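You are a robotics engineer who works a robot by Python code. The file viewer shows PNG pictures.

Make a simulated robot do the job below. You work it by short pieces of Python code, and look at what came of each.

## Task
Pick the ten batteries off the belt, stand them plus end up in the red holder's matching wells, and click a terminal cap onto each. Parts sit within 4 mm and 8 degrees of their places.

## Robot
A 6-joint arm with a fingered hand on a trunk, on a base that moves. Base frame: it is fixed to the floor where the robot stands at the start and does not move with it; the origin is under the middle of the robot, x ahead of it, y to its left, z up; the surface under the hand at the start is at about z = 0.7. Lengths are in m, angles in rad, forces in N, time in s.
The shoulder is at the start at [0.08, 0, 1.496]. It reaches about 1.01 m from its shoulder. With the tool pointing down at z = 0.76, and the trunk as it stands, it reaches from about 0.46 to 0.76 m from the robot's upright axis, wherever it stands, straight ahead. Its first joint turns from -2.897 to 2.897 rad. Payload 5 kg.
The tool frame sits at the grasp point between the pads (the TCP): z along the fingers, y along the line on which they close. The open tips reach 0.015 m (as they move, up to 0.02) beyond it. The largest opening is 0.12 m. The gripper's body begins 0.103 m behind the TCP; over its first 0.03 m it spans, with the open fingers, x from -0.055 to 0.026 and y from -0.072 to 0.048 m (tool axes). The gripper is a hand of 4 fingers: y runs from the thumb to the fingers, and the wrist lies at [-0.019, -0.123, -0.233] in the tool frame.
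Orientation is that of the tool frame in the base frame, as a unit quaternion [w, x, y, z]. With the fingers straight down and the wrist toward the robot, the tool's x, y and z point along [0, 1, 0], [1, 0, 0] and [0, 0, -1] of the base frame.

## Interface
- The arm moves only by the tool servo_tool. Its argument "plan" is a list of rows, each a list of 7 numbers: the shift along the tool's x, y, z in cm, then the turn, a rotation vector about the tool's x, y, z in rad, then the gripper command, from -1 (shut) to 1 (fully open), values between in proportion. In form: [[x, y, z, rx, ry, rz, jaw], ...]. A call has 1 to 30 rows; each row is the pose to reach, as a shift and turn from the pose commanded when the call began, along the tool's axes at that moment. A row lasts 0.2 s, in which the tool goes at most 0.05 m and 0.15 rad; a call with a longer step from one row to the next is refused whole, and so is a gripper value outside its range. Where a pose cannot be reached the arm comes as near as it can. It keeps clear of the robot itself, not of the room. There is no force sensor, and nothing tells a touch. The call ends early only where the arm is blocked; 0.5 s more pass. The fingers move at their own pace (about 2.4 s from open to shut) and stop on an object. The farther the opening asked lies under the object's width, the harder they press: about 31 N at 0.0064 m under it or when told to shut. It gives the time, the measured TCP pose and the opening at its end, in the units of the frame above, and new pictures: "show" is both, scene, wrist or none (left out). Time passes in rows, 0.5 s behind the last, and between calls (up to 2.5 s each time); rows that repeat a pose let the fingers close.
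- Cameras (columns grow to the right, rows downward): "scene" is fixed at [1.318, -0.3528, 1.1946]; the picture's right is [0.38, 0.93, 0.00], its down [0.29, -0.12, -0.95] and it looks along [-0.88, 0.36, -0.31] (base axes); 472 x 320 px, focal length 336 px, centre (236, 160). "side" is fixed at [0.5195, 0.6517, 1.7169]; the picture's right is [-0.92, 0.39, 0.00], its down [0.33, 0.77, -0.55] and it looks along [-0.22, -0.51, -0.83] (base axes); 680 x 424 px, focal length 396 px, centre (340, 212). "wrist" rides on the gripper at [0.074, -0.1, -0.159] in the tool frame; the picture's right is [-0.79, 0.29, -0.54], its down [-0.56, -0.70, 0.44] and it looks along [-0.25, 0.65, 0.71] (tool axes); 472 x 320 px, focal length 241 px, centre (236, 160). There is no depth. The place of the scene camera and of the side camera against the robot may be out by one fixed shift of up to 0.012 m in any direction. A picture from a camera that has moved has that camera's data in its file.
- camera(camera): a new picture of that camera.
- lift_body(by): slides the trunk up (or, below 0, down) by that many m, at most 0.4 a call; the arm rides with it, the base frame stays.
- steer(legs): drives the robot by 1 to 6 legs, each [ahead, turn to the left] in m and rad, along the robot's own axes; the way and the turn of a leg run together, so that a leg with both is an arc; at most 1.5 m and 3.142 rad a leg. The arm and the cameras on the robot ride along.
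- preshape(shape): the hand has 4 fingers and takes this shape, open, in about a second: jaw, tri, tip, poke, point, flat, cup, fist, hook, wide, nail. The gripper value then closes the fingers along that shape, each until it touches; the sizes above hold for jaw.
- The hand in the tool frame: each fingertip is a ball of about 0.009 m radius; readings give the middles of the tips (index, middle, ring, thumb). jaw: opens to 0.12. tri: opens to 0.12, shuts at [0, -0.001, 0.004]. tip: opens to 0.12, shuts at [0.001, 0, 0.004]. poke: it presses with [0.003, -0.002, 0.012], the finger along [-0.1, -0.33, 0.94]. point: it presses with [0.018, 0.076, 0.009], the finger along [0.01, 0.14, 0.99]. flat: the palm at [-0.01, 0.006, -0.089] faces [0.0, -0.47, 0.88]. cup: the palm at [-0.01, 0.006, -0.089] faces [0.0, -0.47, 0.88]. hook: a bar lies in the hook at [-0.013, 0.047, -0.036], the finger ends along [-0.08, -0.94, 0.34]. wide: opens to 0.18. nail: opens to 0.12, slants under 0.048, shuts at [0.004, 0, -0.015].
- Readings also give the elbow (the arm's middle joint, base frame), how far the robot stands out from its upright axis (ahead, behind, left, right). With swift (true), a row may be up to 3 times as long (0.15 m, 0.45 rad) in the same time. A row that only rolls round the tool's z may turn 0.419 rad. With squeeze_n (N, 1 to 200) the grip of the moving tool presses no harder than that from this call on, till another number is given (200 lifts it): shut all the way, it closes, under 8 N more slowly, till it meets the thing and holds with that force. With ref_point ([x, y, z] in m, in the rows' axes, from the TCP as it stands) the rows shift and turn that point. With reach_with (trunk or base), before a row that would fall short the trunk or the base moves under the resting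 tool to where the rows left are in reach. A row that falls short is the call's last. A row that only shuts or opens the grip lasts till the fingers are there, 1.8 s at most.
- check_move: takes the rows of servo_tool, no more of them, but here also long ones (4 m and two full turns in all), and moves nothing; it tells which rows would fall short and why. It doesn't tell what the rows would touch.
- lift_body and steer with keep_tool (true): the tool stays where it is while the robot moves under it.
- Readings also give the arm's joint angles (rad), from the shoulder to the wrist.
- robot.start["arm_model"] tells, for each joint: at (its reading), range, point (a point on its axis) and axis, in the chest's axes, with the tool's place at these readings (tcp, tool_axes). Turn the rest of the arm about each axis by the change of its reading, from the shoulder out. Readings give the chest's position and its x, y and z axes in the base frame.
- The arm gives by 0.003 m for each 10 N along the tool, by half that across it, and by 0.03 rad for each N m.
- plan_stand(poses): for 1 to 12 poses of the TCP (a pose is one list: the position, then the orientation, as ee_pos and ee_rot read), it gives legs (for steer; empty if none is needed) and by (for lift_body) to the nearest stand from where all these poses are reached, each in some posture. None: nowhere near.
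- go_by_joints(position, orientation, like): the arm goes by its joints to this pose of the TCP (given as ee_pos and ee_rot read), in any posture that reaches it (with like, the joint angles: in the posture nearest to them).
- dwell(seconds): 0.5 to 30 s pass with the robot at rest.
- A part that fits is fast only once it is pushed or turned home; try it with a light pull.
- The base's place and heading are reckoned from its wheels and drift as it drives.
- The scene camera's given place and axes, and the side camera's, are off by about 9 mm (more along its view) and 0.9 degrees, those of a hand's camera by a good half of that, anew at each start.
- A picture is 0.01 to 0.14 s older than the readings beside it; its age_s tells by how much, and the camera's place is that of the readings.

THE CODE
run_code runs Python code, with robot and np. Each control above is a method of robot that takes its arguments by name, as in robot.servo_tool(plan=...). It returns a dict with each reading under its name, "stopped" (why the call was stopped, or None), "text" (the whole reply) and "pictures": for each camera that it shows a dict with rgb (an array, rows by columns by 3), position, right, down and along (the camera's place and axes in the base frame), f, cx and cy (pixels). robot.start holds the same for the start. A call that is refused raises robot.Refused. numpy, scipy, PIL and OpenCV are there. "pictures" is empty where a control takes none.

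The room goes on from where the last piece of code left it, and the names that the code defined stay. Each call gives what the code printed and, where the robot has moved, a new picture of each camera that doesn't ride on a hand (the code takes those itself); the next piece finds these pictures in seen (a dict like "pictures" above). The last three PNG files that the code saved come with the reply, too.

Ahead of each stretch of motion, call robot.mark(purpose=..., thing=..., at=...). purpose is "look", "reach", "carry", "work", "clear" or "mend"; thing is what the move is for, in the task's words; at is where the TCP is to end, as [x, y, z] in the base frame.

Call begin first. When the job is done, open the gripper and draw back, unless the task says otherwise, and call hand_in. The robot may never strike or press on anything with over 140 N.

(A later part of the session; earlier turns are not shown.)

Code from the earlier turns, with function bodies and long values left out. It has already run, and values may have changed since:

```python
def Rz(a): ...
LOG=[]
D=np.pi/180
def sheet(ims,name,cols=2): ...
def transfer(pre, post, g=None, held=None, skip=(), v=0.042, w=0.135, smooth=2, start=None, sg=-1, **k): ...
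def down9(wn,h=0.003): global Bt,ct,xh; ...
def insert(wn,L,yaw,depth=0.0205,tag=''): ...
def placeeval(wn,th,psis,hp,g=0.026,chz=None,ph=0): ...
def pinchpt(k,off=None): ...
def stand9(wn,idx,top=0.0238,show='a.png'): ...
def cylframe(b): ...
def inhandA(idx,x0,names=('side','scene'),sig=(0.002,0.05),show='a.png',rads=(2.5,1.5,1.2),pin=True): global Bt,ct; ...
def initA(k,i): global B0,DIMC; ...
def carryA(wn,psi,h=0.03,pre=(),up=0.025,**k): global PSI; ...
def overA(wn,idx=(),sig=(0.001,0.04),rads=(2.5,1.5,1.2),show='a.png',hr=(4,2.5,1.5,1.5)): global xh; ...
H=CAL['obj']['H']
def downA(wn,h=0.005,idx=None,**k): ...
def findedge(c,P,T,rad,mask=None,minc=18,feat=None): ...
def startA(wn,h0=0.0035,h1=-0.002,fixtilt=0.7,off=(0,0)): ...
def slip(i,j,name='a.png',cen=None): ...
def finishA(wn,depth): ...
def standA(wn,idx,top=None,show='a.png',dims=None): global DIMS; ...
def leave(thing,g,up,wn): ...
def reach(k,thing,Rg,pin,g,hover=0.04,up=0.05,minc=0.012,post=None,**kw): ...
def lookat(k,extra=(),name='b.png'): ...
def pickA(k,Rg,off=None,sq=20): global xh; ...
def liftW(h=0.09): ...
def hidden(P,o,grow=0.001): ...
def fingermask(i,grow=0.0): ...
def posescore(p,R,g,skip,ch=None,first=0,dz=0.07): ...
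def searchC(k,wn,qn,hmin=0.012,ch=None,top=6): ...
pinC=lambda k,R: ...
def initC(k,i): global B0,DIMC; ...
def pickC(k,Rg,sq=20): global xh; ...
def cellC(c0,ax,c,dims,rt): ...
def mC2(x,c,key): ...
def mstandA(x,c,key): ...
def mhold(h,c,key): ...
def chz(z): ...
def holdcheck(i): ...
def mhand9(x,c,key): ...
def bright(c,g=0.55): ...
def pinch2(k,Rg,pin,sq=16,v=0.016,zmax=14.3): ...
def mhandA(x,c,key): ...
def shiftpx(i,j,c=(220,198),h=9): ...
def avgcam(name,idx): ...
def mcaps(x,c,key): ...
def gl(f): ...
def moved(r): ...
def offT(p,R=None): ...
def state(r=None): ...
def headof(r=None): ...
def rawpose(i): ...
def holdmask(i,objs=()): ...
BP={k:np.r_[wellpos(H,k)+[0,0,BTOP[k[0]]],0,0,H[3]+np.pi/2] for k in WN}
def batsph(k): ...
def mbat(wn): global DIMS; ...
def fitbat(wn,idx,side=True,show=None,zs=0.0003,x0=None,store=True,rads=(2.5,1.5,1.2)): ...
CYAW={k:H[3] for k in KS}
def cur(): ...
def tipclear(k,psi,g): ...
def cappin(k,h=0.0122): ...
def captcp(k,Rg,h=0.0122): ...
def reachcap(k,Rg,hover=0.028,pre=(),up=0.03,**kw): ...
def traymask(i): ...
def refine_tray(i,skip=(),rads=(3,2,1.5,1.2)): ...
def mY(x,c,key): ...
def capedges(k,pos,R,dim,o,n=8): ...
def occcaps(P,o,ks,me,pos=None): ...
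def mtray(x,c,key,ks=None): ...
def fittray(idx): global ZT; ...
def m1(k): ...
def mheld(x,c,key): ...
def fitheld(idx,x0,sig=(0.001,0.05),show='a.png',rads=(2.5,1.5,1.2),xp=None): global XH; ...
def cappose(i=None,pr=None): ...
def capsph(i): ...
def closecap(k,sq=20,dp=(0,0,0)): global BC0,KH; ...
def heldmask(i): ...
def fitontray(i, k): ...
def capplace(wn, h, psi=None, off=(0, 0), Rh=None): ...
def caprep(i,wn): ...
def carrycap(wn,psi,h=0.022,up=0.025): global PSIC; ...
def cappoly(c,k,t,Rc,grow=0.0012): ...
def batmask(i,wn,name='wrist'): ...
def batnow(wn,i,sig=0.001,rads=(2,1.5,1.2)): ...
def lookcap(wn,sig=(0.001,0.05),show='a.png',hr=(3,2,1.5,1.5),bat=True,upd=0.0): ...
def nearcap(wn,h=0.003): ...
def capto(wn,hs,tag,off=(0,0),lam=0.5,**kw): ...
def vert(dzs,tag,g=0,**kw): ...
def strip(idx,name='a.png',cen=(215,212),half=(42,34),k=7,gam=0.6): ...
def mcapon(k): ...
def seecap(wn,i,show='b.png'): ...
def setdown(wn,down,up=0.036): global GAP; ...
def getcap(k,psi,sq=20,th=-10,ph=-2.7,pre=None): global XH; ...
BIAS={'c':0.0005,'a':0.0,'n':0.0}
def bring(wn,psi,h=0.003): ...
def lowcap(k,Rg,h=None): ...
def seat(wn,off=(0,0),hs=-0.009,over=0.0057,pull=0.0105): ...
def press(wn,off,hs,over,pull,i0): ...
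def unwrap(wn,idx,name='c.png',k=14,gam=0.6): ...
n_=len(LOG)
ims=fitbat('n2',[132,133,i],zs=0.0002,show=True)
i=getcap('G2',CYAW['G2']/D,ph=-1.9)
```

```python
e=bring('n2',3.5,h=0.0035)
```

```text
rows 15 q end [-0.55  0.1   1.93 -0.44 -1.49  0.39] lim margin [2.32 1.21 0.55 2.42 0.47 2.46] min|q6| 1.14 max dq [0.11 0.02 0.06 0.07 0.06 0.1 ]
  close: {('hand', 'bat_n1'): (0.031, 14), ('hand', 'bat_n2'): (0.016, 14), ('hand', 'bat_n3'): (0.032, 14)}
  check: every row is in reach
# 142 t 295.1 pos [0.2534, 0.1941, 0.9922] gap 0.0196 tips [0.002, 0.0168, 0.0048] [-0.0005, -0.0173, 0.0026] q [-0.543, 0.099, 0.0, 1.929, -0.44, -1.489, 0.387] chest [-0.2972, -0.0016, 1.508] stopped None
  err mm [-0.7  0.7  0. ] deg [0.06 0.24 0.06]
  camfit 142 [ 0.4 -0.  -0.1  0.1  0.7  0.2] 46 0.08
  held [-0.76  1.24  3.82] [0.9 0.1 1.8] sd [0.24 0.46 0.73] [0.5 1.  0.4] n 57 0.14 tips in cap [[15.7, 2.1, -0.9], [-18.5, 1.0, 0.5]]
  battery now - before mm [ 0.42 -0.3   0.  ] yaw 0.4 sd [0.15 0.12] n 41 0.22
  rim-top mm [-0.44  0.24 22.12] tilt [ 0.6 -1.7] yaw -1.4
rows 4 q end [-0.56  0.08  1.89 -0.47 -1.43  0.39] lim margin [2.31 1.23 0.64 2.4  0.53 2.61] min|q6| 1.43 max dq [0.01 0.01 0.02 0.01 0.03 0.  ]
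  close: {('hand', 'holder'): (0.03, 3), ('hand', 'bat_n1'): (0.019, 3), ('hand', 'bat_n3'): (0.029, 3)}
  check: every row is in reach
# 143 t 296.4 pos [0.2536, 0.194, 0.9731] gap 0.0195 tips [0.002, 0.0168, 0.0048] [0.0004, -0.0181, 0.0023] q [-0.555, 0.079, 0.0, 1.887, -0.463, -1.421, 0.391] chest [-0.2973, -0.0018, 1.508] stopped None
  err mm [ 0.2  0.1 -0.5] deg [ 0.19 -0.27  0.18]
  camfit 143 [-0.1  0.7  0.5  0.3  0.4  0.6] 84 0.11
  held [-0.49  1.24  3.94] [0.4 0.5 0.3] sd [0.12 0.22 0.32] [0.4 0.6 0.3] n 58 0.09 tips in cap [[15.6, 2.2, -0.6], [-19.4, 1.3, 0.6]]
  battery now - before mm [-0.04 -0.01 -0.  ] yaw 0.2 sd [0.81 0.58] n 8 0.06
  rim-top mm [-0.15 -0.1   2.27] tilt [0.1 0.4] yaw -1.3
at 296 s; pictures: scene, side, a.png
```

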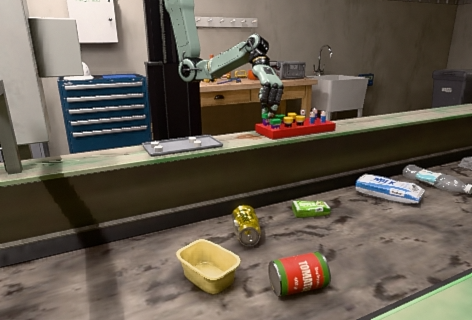

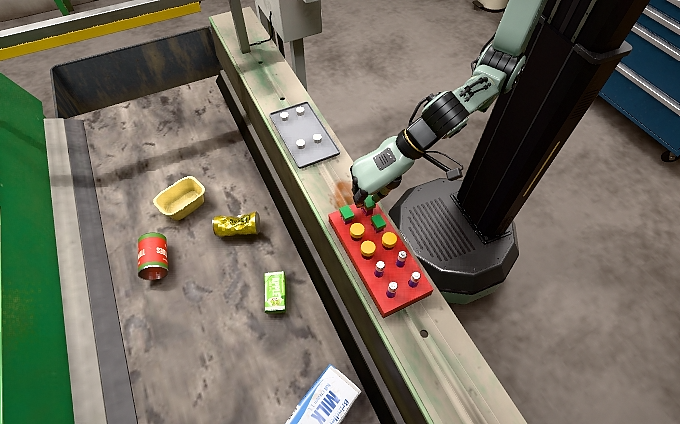

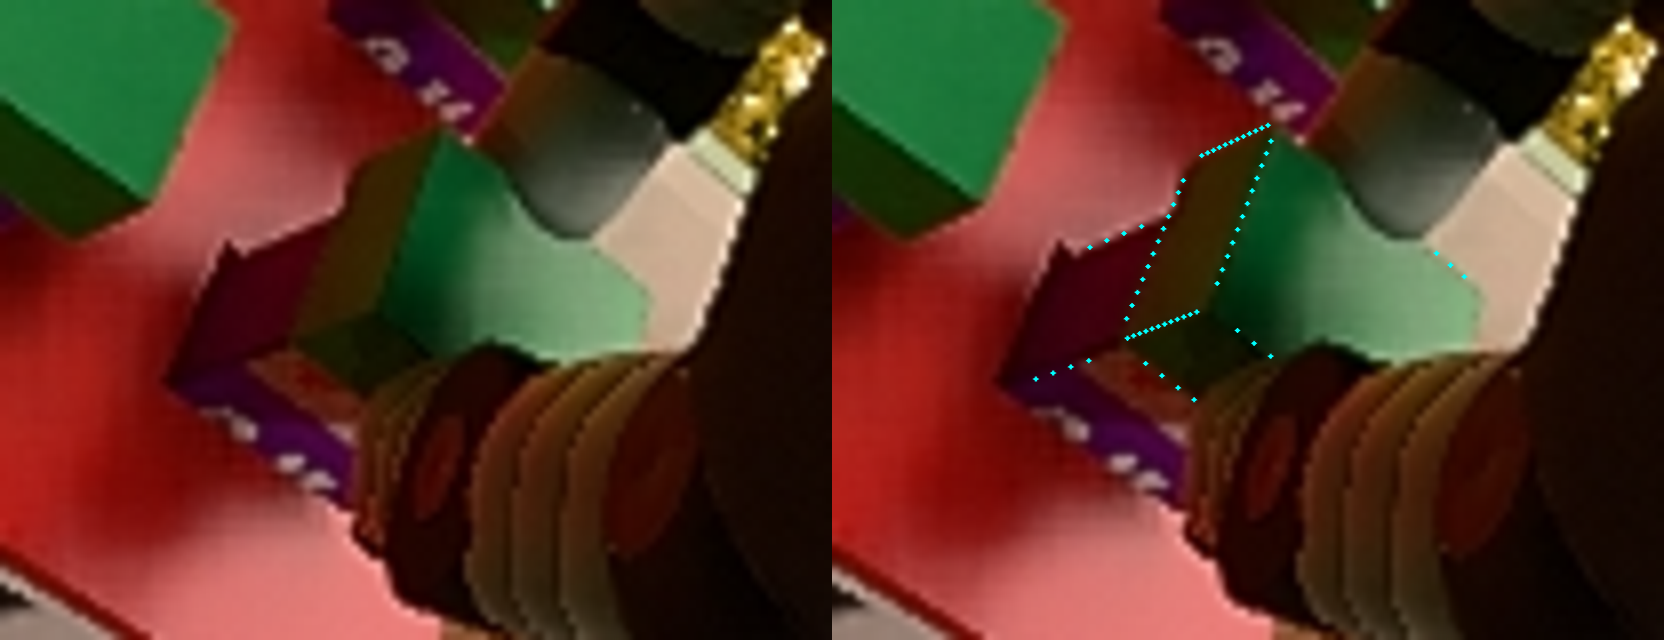

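```python
n0=len(LOG)-1;i=seat('n2',off=(0,0),hs=-0.0085,over=0.006,pull=0.011)
unwrap('n2',list(range(n0,len(LOG))),k=13)
```

```text
# 144 t 297.5 pos [0.2534, 0.1932, 0.9662] gap 0.0195 tips [0.002, 0.0168, 0.0048] [0.0004, -0.0181, 0.0023] q [-0.555, 0.073, 0.0, 1.871, -0.464, -1.4, 0.401] chest [-0.2972, -0.0018, 1.508] stopped None
  err mm [0.  0.2 1. ] deg [ 0.13 -0.15  0.13]
  camfit 144 [0.2 0.5 0.8 0.1 0.3 0.7] 84 0.11
  held [-0.68  1.79  4.39] [-0.3  0.9  0.9] sd [0.24 0.46 0.73] [0.5 0.8 0.3] n 58 0.08 tips in cap [[15.1, 2.3, -0.1], [-19.9, 1.7, 0.9]]
  rim-top mm [ 0.4  -0.64 -5.16] tilt [0.5 1.1] yaw -0.7
  shift in hand [-0.2  0.6  0.5] [-0.7  0.4  0.6] hand over aim 0.2
# 145 t 298.5 pos [0.2539, 0.1923, 0.961] gap 0.0195 tips [0.002, 0.0168, 0.0048] [0.0003, -0.018, 0.0027] q [-0.559, 0.073, 0.0, 1.855, -0.475, -1.388, 0.41] chest [-0.299, -0.0017, 1.5083] stopped None
  err mm [ 1.2 -0.4  4.8] deg [-0.33 -0.18  0.03]
  camfit 145 [-0.   0.3  1.4  0.3 -0.2 -0.2] 84 0.12
  held [-1.49  2.79  4.55] [0.7 0.3 1.9] sd [0.37 0.72 1.13] [0.5 0.7 0.4] n 56 0.1 tips in cap [[14.1, 3.0, -0.3], [-20.8, 2.7, 0.6]]
  rim-top mm [ 1.84 -1.18 -9.52] tilt [-0.1  0.4] yaw 0.2
  hand over aim 4.9
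# 146 t 299.5 pos [0.2535, 0.1941, 0.9676] gap 0.0192 tips [0.0012, 0.0184, 0.0044] [0.001, -0.0176, 0.0028] q [-0.56, 0.075, 0.0, 1.874, -0.471, -1.41, 0.4] chest [-0.2976, -0.001, 1.5082] stopped None
  err mm [-0.5  1.  -4.7] deg [-0.02  0.16  0.13]
  camfit 146 [0.3 0.3 0.7 0.6 0.5 0.1] 84 0.1
  held [-0.9   2.44  5.74] [ 0.9 -2.2  0.8] sd [0.37 0.74 1.16] [0.5 0.8 0.4] n 57 0.14 tips in cap [[16.0, 2.1, 0.8], [-20.0, 2.7, 2.6]]
  rim-top mm [ 1.04 -0.31 -4.68] tilt [-2.6  0.3] yaw -0.8
  lifted mm 4.8
at 299 s; pictures: scene, side, b.png, a.png, c.png
```

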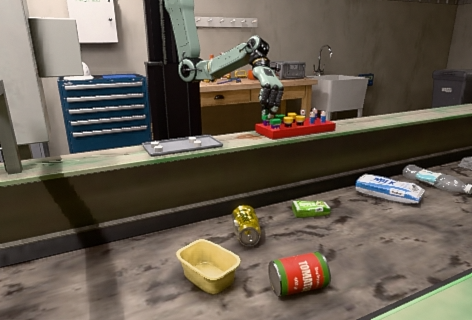

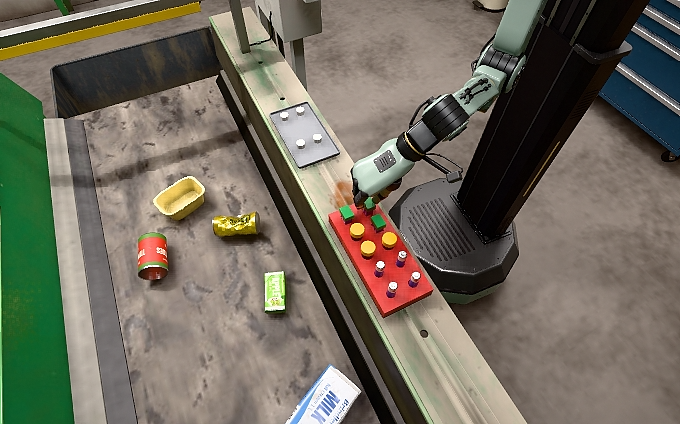

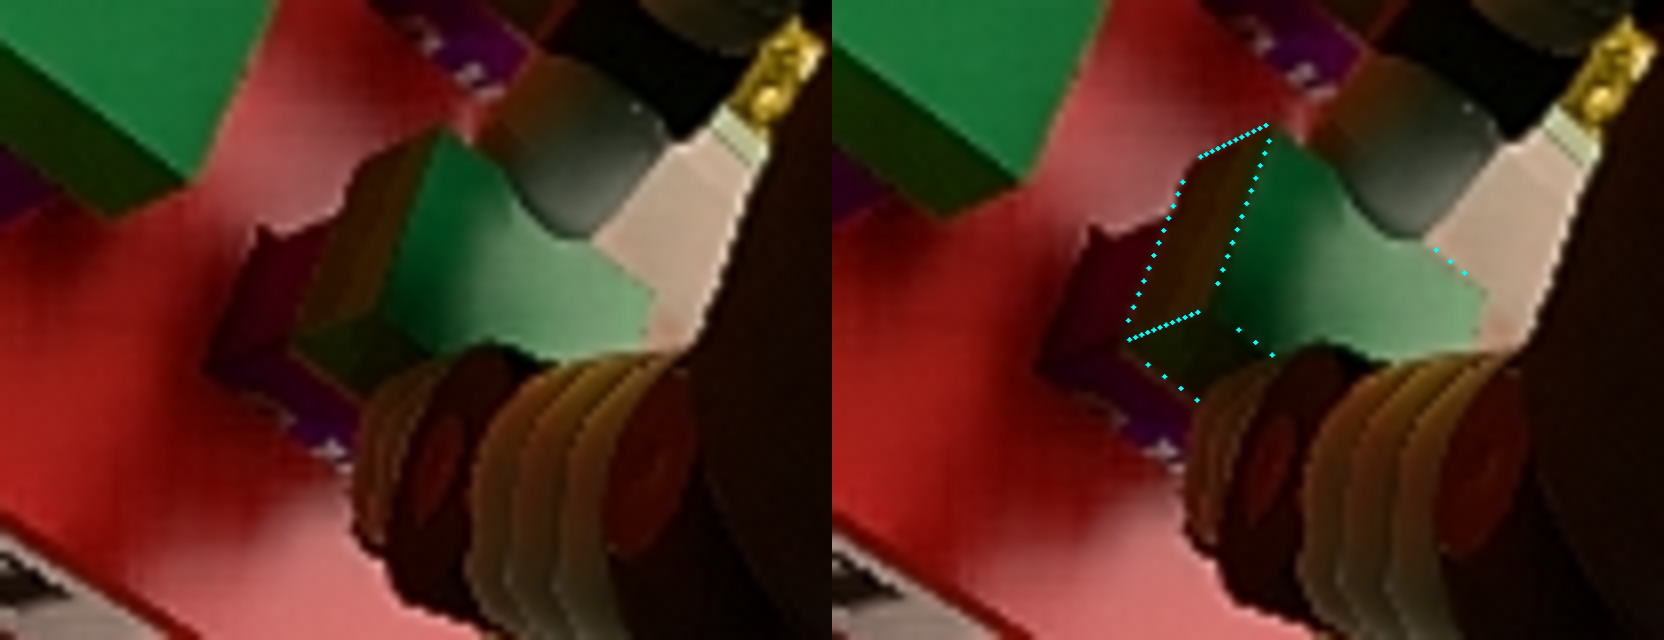

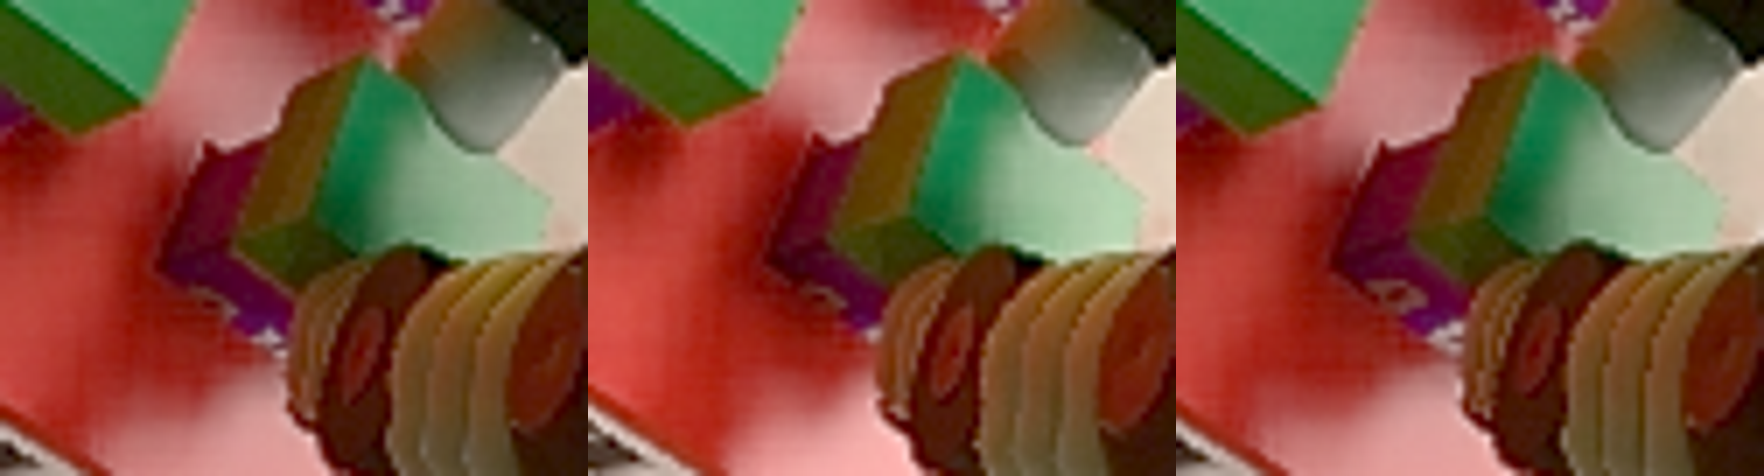

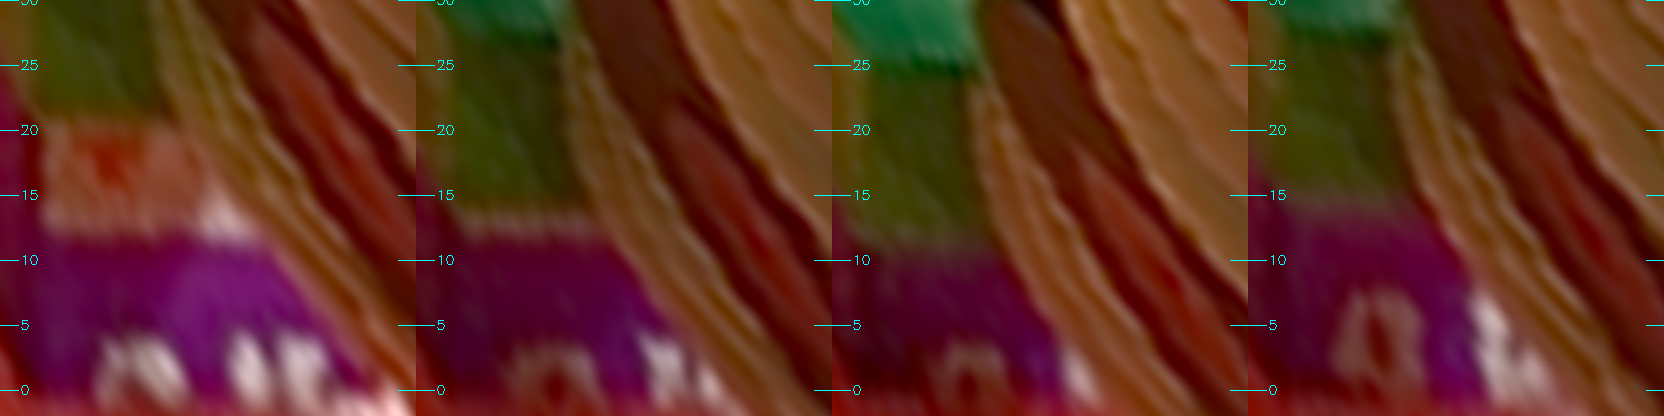

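```python
i=setdown('n2',0.0043)
for wn in ('a1','a2','a3','a4'): fitbat(wn,[83,87,97,107,117,128],zs=0.0002)
i=getcap('W4',38,ph=-2.0,sq=18)
```

```text
# 147 t 300.1 pos [0.2534, 0.1925, 0.9636] gap 0.0192 tips [0.0012, 0.0184, 0.0044] [0.001, -0.0176, 0.0028] q [-0.559, 0.073, 0.0, 1.864, -0.471, -1.4, 0.403] chest [-0.2976, -0.001, 1.5083] stopped None
  err mm [ 0.9 -0.7  0.7] deg [0.02 0.03 0.08]
  check: every row is in reach
# 148 t 302.2 pos [0.2527, 0.1927, 0.9996] gap 0.0308 tips [0.0011, 0.0236, 0.005] [-0.0006, -0.0247, 0.0032] q [-0.557, 0.099, 0.0, 1.944, -0.464, -1.492, 0.354] chest [-0.2978, -0.001, 1.5083] stopped None
  err mm [-0.1 -0.3  0.4] deg [0.04 0.1  0.03]
  camfit 148 [-0.6  0.4  0.7 -0.   0.8  0.5] 61 0.1
  n2 cap top - well mm [ 0.6 -1.1 29.5] over battery top 6.5 tilt [ 0.7 -0.3] yaw -0.6 sd [0.1 0.1 0.2]
a1 top-well mm [-1.16 -0.61 40.54] tilt [-0.6  0.2] yaw 0.0 sd [0.09 0.07 0.12] [(83, 47, 0.3), (87, 47, 0.4), (97, 47, 0.29), (107, 47, 0.59), (117, 47, 0.47), (128, 47, 0.45), (79, 47, 0.28)]
a2 top-well mm [-0.74  0.32 40.79] tilt [-0.3  0.6] yaw 0.0 sd [0.12 0.07 0.12] [(83, 47, 0.29), (87, 47, 0.26), (97, 47, 0.24), (107, 47, 0.42), (117, 47, 0.32), (128, 47, 0.34), (79, 47, 0.41)]
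a3 top-well mm [-1.15  1.03 40.73] tilt [-0.7  0.4] yaw 0.0 sd [0.08 0.09 0.12] [(83, 47, 0.42), (87, 47, 0.35), (97, 47, 0.29), (107, 47, 0.47), (117, 47, 0.37), (128, 47, 0.49), (79, 47, 0.39)]
a4 top-well mm [-1.05 -0.29 40.89] tilt [-0.2  0.5] yaw 0.0 sd [0.11 0.08 0.12] [(83, 47, 0.24), (87, 47, 0.17), (97, 47, 0.19), (107, 47, 0.3), (117, 47, 0.39), (128, 47, 0.33), (79, 47, 0.45)]
tip room (0.0113, 'W3')
rows 11 q end [ 0.4   0.09  1.8   0.51 -1.4  -1.07] lim margin [2.33 1.22 0.54 2.35 0.5  1.93] min|q6| 1.4 max dq [0.13 0.01 0.05 0.14 0.03 0.19]
  close: {('hand', 'ledge'): (0.034, 10), ('hand', 'tray'): (0.016, 10), ('hand', 'bat_n2'): (0.033, 0)}
  check: every row is in reach
# 149 t 304.8 pos [0.2761, -0.0908, 0.9479] gap 0.0337 tips [0.0006, 0.025, 0.0054] [-0.0008, -0.0269, 0.003] q [0.393, 0.087, 0.0, 1.803, 0.506, -1.403, -1.07] chest [-0.2981, -0.0013, 1.5083] stopped None
  err mm [-1.5  0.6  0.3] deg [-0.01  0.14 -0.08]
  camfit 149 [-0.5 -0.1 -0.2 -0.4 -0.   0.5] 109 0.19
  cap moved [ 0.04 -0.07 -0.  ] 0.0
  check: every row is in reach
# 150 t 306.0 pos [0.2785, -0.0901, 0.9203] gap 0.0336 tips [0.0006, 0.025, 0.0054] [-0.0008, -0.0269, 0.003] q [0.393, 0.08, 0.0, 1.733, 0.513, -1.335, -1.108] chest [-0.2979, -0.0012, 1.5083] stopped None
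  err mm [1.  0.5 0.6] deg [-0.02  0.14 -0.09]
  camfit 150 [-0.1 -0.4 -0.3  0.3  0.2  0.1] 79 0.24
  tips about cap (along, across, over floor) [[26.3, -0.3, 12.2], [-25.6, -1.2, 13.1]]
# 151 t 307.5 pos [0.2784, -0.09, 0.92] gap 0.0191 tips [0.0022, 0.016, 0.0056] [-0.0011, -0.0208, 0.0036] q [0.393, 0.079, 0.0, 1.733, 0.513, -1.333, -1.108] chest [-0.298, -0.0011, 1.5083] stopped None
  err mm [0.5 0.4 0.1] deg [-0.02  0.04 -0.07]
  camfit 151 [ 0.2 -0.2 -0.4  0.1  0.3  0.3] 44 0.22
  prior [ 0.35 -1.26  2.25]
  held [-0.39 -1.43  2.33] [-0.2  1.4  0. ] sd [0.27 0.46 0.69] [0.8 0.6 0. ] n 31 0.15 tips in cap [[13.4, 11.6, -2.7], [-15.3, -11.7, -2.2]]
  tips over floor [10.9, 12.3]
  on tray [-0.44 -1.39  2.4 ] [-0.1  1.2  0. ]
at 308 s; pictures: scene, side, b.png, a.png
```

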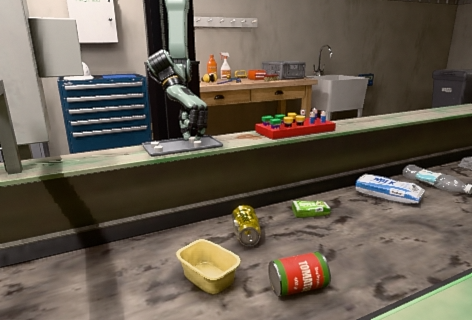

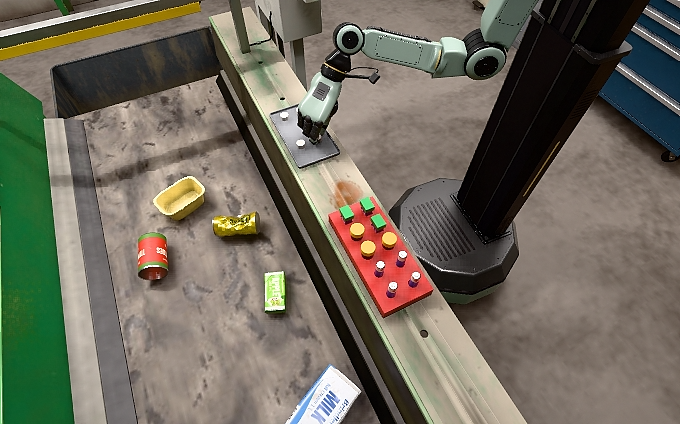

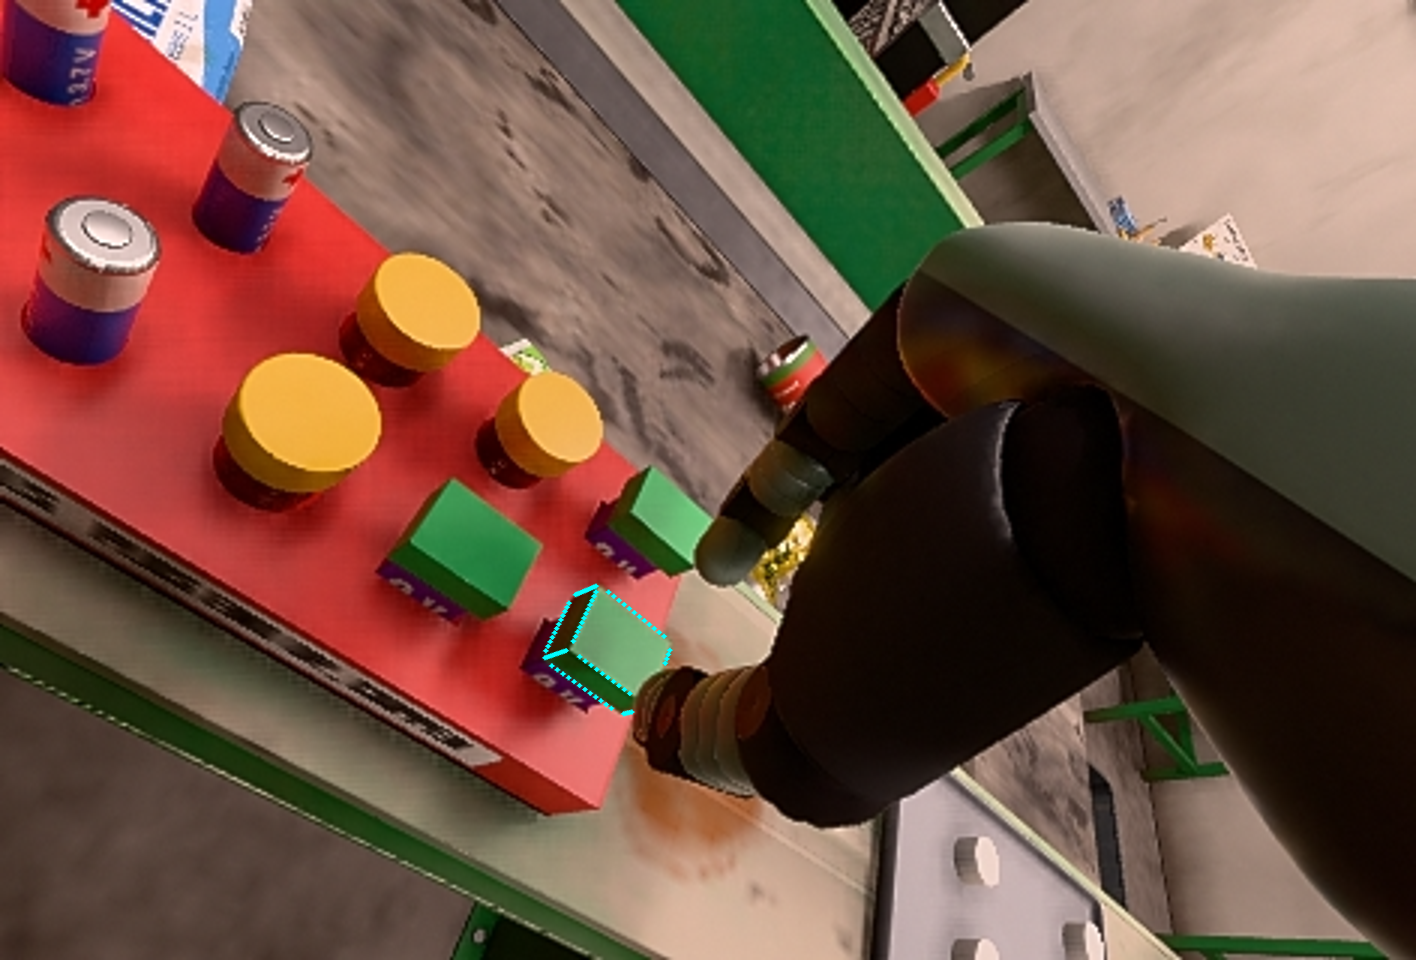

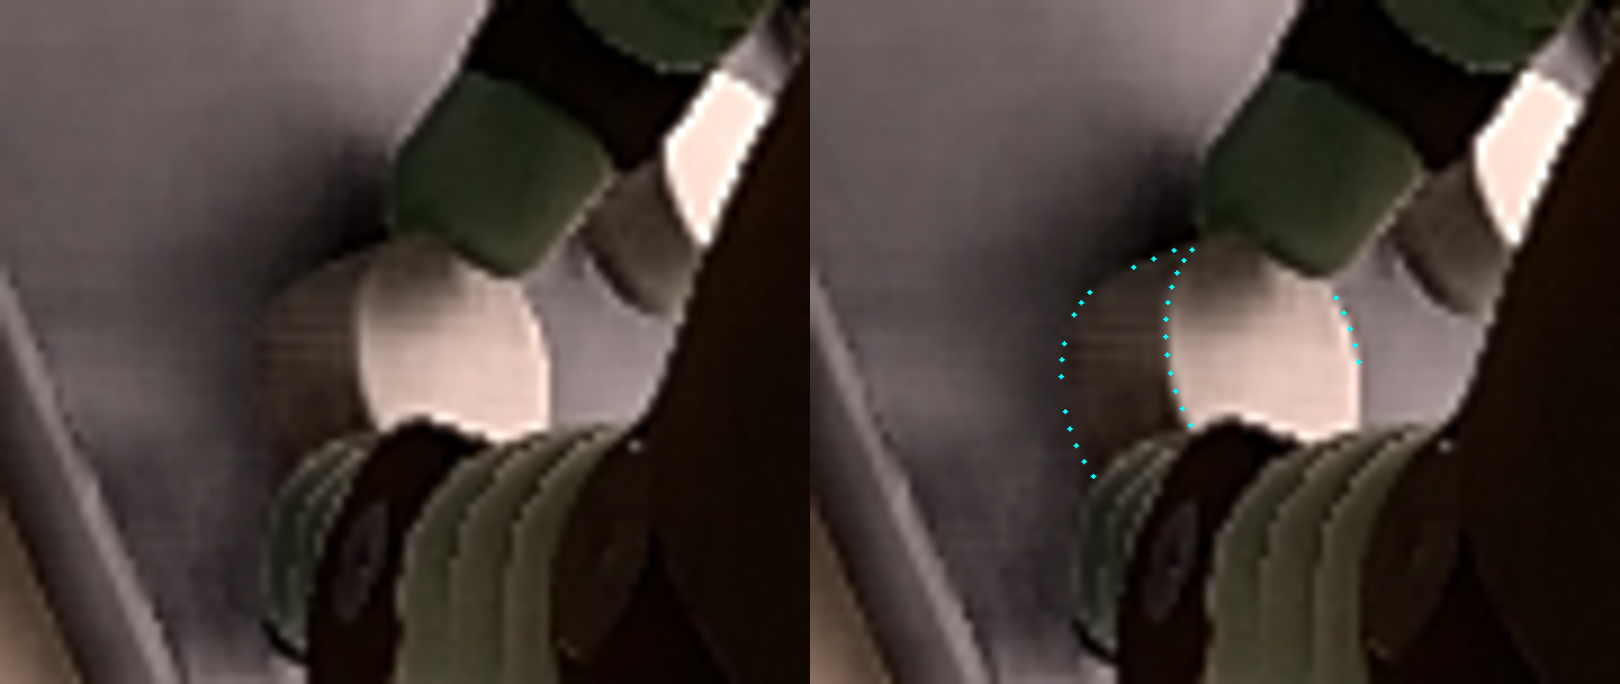

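```python
BIAS['a']=0.0
e=bring('a1',38,h=0.0035)
```

```text
rows 17 q end [-0.69  0.21  1.82 -0.17 -1.33 -0.05] lim margin [2.18 1.23 0.59 2.35 0.52 1.89] min|q6| 1.33 max dq [0.1  0.02 0.05 0.07 0.04 0.1 ]
  close: {('hand', 'bat_a1'): (0.013, 16)}
  check: every row is in reach
# 152 t 311.4 pos [0.2429, 0.3506, 1.0093] gap 0.0189 tips [0.0022, 0.016, 0.0056] [-0.0012, -0.021, 0.0028] q [-0.691, 0.208, 0.0, 1.826, -0.169, -1.333, -0.049] chest [-0.298, -0.0009, 1.5083] stopped None
  err mm [-1.8  1.8  1. ] deg [ 0.05 -0.14 -0.01]
  camfit 152 [ 0.4 -0.2  0.7 -0.   1.5 -0. ] 90 0.1
  held [-0.15 -1.25  2.67] [ 3.3  1.8 -0. ] sd [0.27 0.42 0.68] [0.9 0.6 0. ] n 37 0.22 tips in cap [[13.3, 11.2, -3.0], [-15.6, -12.1, -0.4]]
  battery now - before mm [ 0.39 -0.15  0.01] yaw 0.0 sd [0.19 0.11] n 39 0.33
  rim-top mm [-2.01  1.6  22.75] tilt [ 0.5 -3.5] yaw 
rows 4 q end [-0.71  0.21  1.77 -0.23 -1.31 -0.05] lim margin [2.15 1.36 0.75 2.63 0.68 2.95] min|q6| 1.31 max dq [0.01 0.   0.03 0.03 0.01 0.  ]
  close: {('hand', 'bat_a2'): (0.026, 3), ('hand', 'bat_a3'): (0.03, 3), ('hand', 'bat_c2'): (0.029, 3)}
  check: every row is in reach
# 153 t 312.5 pos [0.2472, 0.3479, 0.9901] gap 0.0189 tips [0.0022, 0.016, 0.0056] [-0.0012, -0.021, 0.0028] q [-0.71, 0.213, 0.0, 1.763, -0.227, -1.304, -0.047] chest [-0.2975, -0.0014, 1.5087] stopped None
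  err mm [ 2.3 -0.6 -0.5] deg [ 0.11 -0.06  0.07]
  camfit 153 [-0.1 -0.3  0.6  0.6  0.1  0.1] 91 0.08
  held [-0.47 -1.52  2.8 ] [2.4 1.9 0. ] sd [0.14 0.23 0.32] [0.7 0.5 0. ] n 36 0.12 tips in cap [[13.4, 11.7, -2.7], [-15.6, -11.7, -0.6]]
  battery now - before mm [0.2  0.16 0.01] yaw 0.0 sd [0.19 0.12] n 27 0.17
  rim-top mm [ 1.63 -1.38  2.84] tilt [0.1 0.9] yaw
at 313 s; pictures: scene, side, a.png
```

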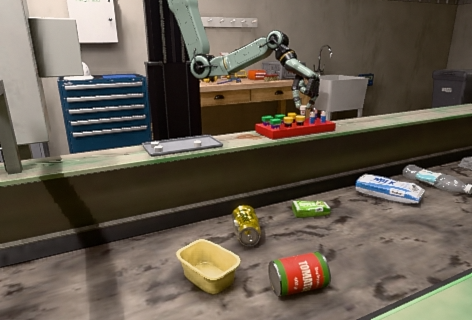

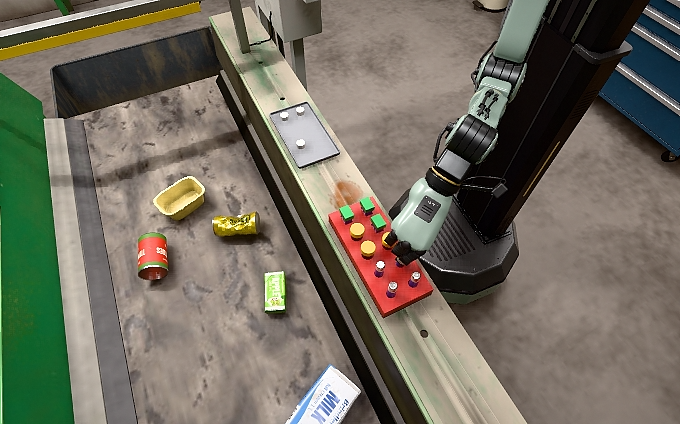

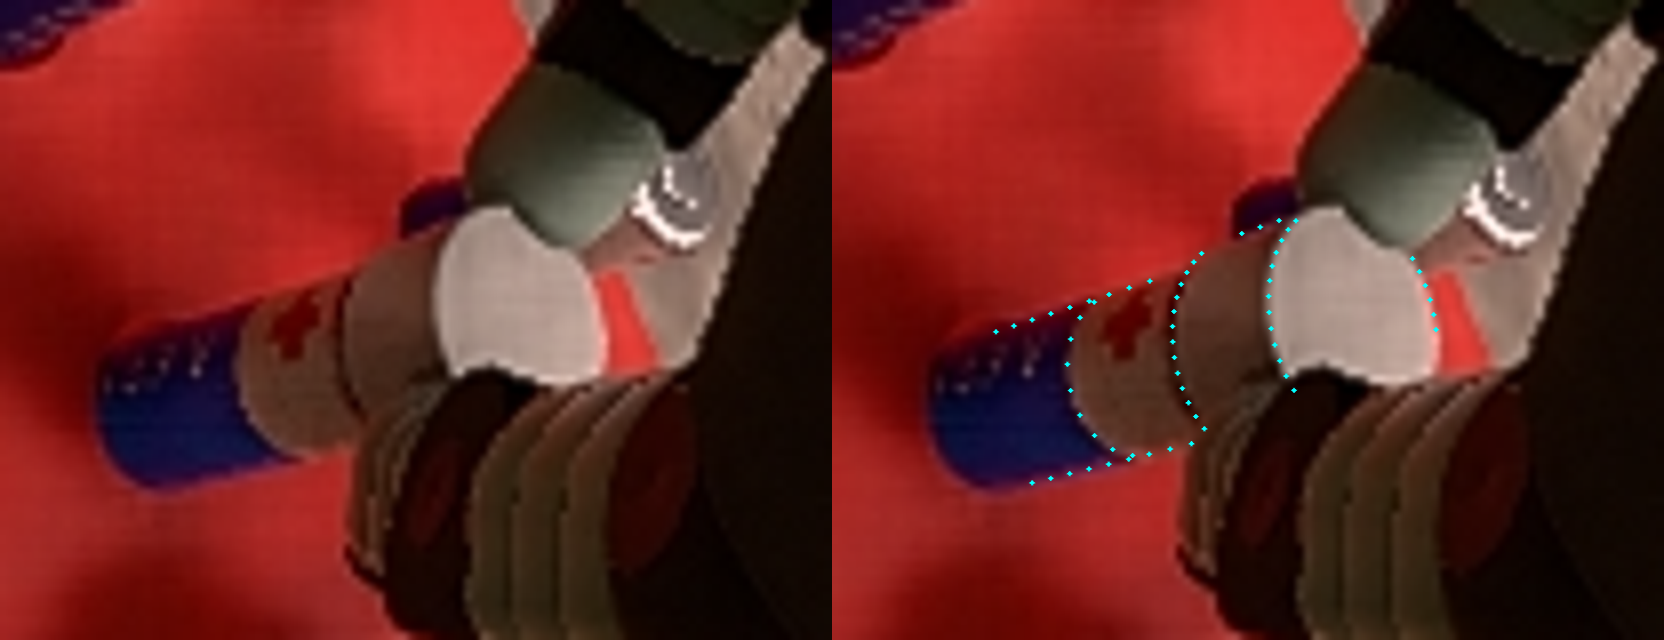

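```python
LOG[-1]['lam']=0.2;BP['a1'][:2]+=(Rz(H[3])@np.array([0.00015,0.0001,0]))[:2]
i=capto('a1',[0.0024,0.0018],'capnear2');e=lookcap('a1',sig=(0.0003,0.02))
```

```text
# 154 t 313.2 pos [0.245, 0.3511, 0.9885] gap 0.0189 tips [0.0022, 0.016, 0.0056] [-0.0012, -0.021, 0.0028] q [-0.714, 0.211, 0.0, 1.761, -0.229, -1.3, -0.044] chest [-0.2972, -0.0011, 1.5087] stopped None
  err mm [ 0.8  1.3 -0.2] deg [ 0.09 -0.04  0.05]
  camfit 154 [ 0.4 -0.   0.5  0.2  0.8  0.1] 91 0.12
  held [-0.49 -1.58  2.84] [1.8 2.4 0. ] sd [0.12 0.19 0.24] [0.7 0.5 0. ] n 31 0.11 tips in cap [[13.4, 11.7, -2.4], [-15.6, -11.6, -0.7]]
  battery now - before mm [-0.13  0.16  0.01] yaw 0.0 sd [0.2  0.13] n 24 0.19
  rim-top mm [0.42 0.04 1.5 ] tilt [0.5 1.3] yaw
at 313 s; pictures: scene, side, a.png
```

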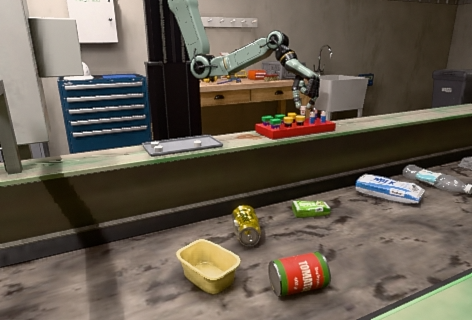

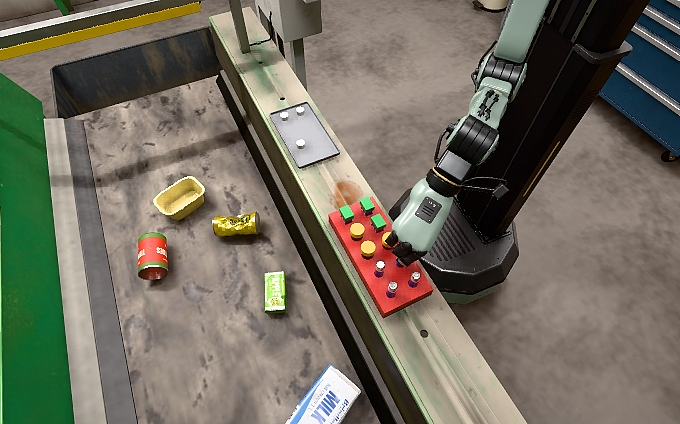

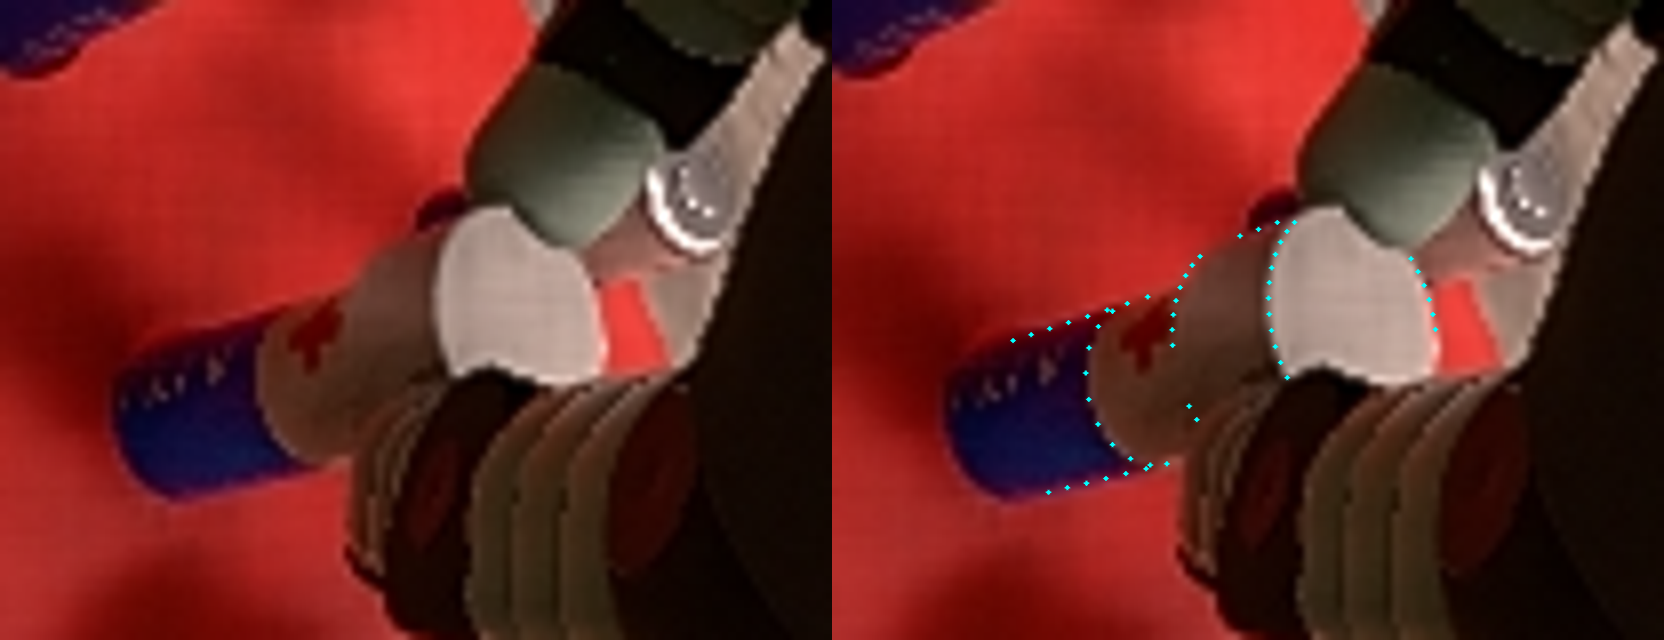

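```python
n0=len(LOG)-1;i=seat('a1',off=(0,0.0001),hs=-0.0088,over=0.0058,pull=0.011)
unwrap('a1',list(range(n0,len(LOG))),k=13)
```

```text
# 155 t 314.1 pos [0.2439, 0.3514, 0.9822] gap 0.0189 tips [0.0022, 0.016, 0.0056] [-0.0012, -0.021, 0.0028] q [-0.716, 0.208, 0.0, 1.749, -0.232, -1.283, -0.037] chest [-0.2972, -0.0012, 1.5087] stopped None
  err mm [0.  1.5 0.9] deg [ 0.08 -0.05  0.01]
  camfit 155 [ 0.3 -0.2  0.7  0.2  0.8  1.1] 90 0.08
  held [-0.53 -1.74  2.68] [1.1 2.2 0. ] sd [0.29 0.51 0.74] [0.8 0.6 0. ] n 33 0.09 tips in cap [[13.5, 11.9, -2.5], [-15.4, -11.5, -1.0]]
  rim-top mm [-0.3   0.14 -4.98] tilt [0.3 2.1] yaw 
  shift in hand [-0.  -0.2 -0.2] [-0.8 -0.2  0. ] hand over aim -0.1
# 156 t 315.3 pos [0.2446, 0.3496, 0.9758] gap 0.0197 tips [0.0022, 0.016, 0.0056] [-0.002, -0.02, 0.0034] q [-0.716, 0.201, 0.0, 1.737, -0.232, -1.262, -0.033] chest [-0.2988, -0.0022, 1.5084] stopped None
  err mm [-0.3  0.2  3.9] deg [ 0.21 -0.22  0.01]
  camfit 156 [ 0.3 -0.2  0.7 -0.1  0.4 -0.4] 89 0.1
  held [-0.8  -0.87  0.44] [3.  3.3 0. ] sd [0.49 0.84 1.21] [1.1 0.7 0. ] n 31 0.16 tips in cap [[13.1, 11.1, -4.9], [-14.5, -12.4, -3.5]]
  rim-top mm [ 0.01  0.61 -8.01] tilt [ 1.2 -0. ] yaw 
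  hand over aim 4.3
# 157 t 316.5 pos [0.2444, 0.3496, 0.9841] gap 0.0193 tips [0.0024, 0.0173, 0.0049] [0.002, -0.021, 0.0026] q [-0.714, 0.206, 0.0, 1.752, -0.23, -1.286, -0.04] chest [-0.2979, -0.0013, 1.5075] stopped None
  err mm [-0.2  0.  -4.1] deg [-0.16  0.21  0.19]
  camfit 157 [-0.2 -0.1  1.5 -0.2  0.4  0.5] 90 0.1
  held [ 0.27 -2.09  1.34] [3.5 2.7 0. ] sd [0.46 0.8  1.2 ] [0.9 0.8 0. ] n 30 0.13 tips in cap [[15.4, 12.1, -3.3], [-16.3, -9.6, -2.3]]
  rim-top mm [-1.32  0.32 -2.73] tilt [ 0.8 -0.4] yaw 
  lifted mm 5.3
at 317 s; pictures: scene, side, b.png, a.png, c.png
```

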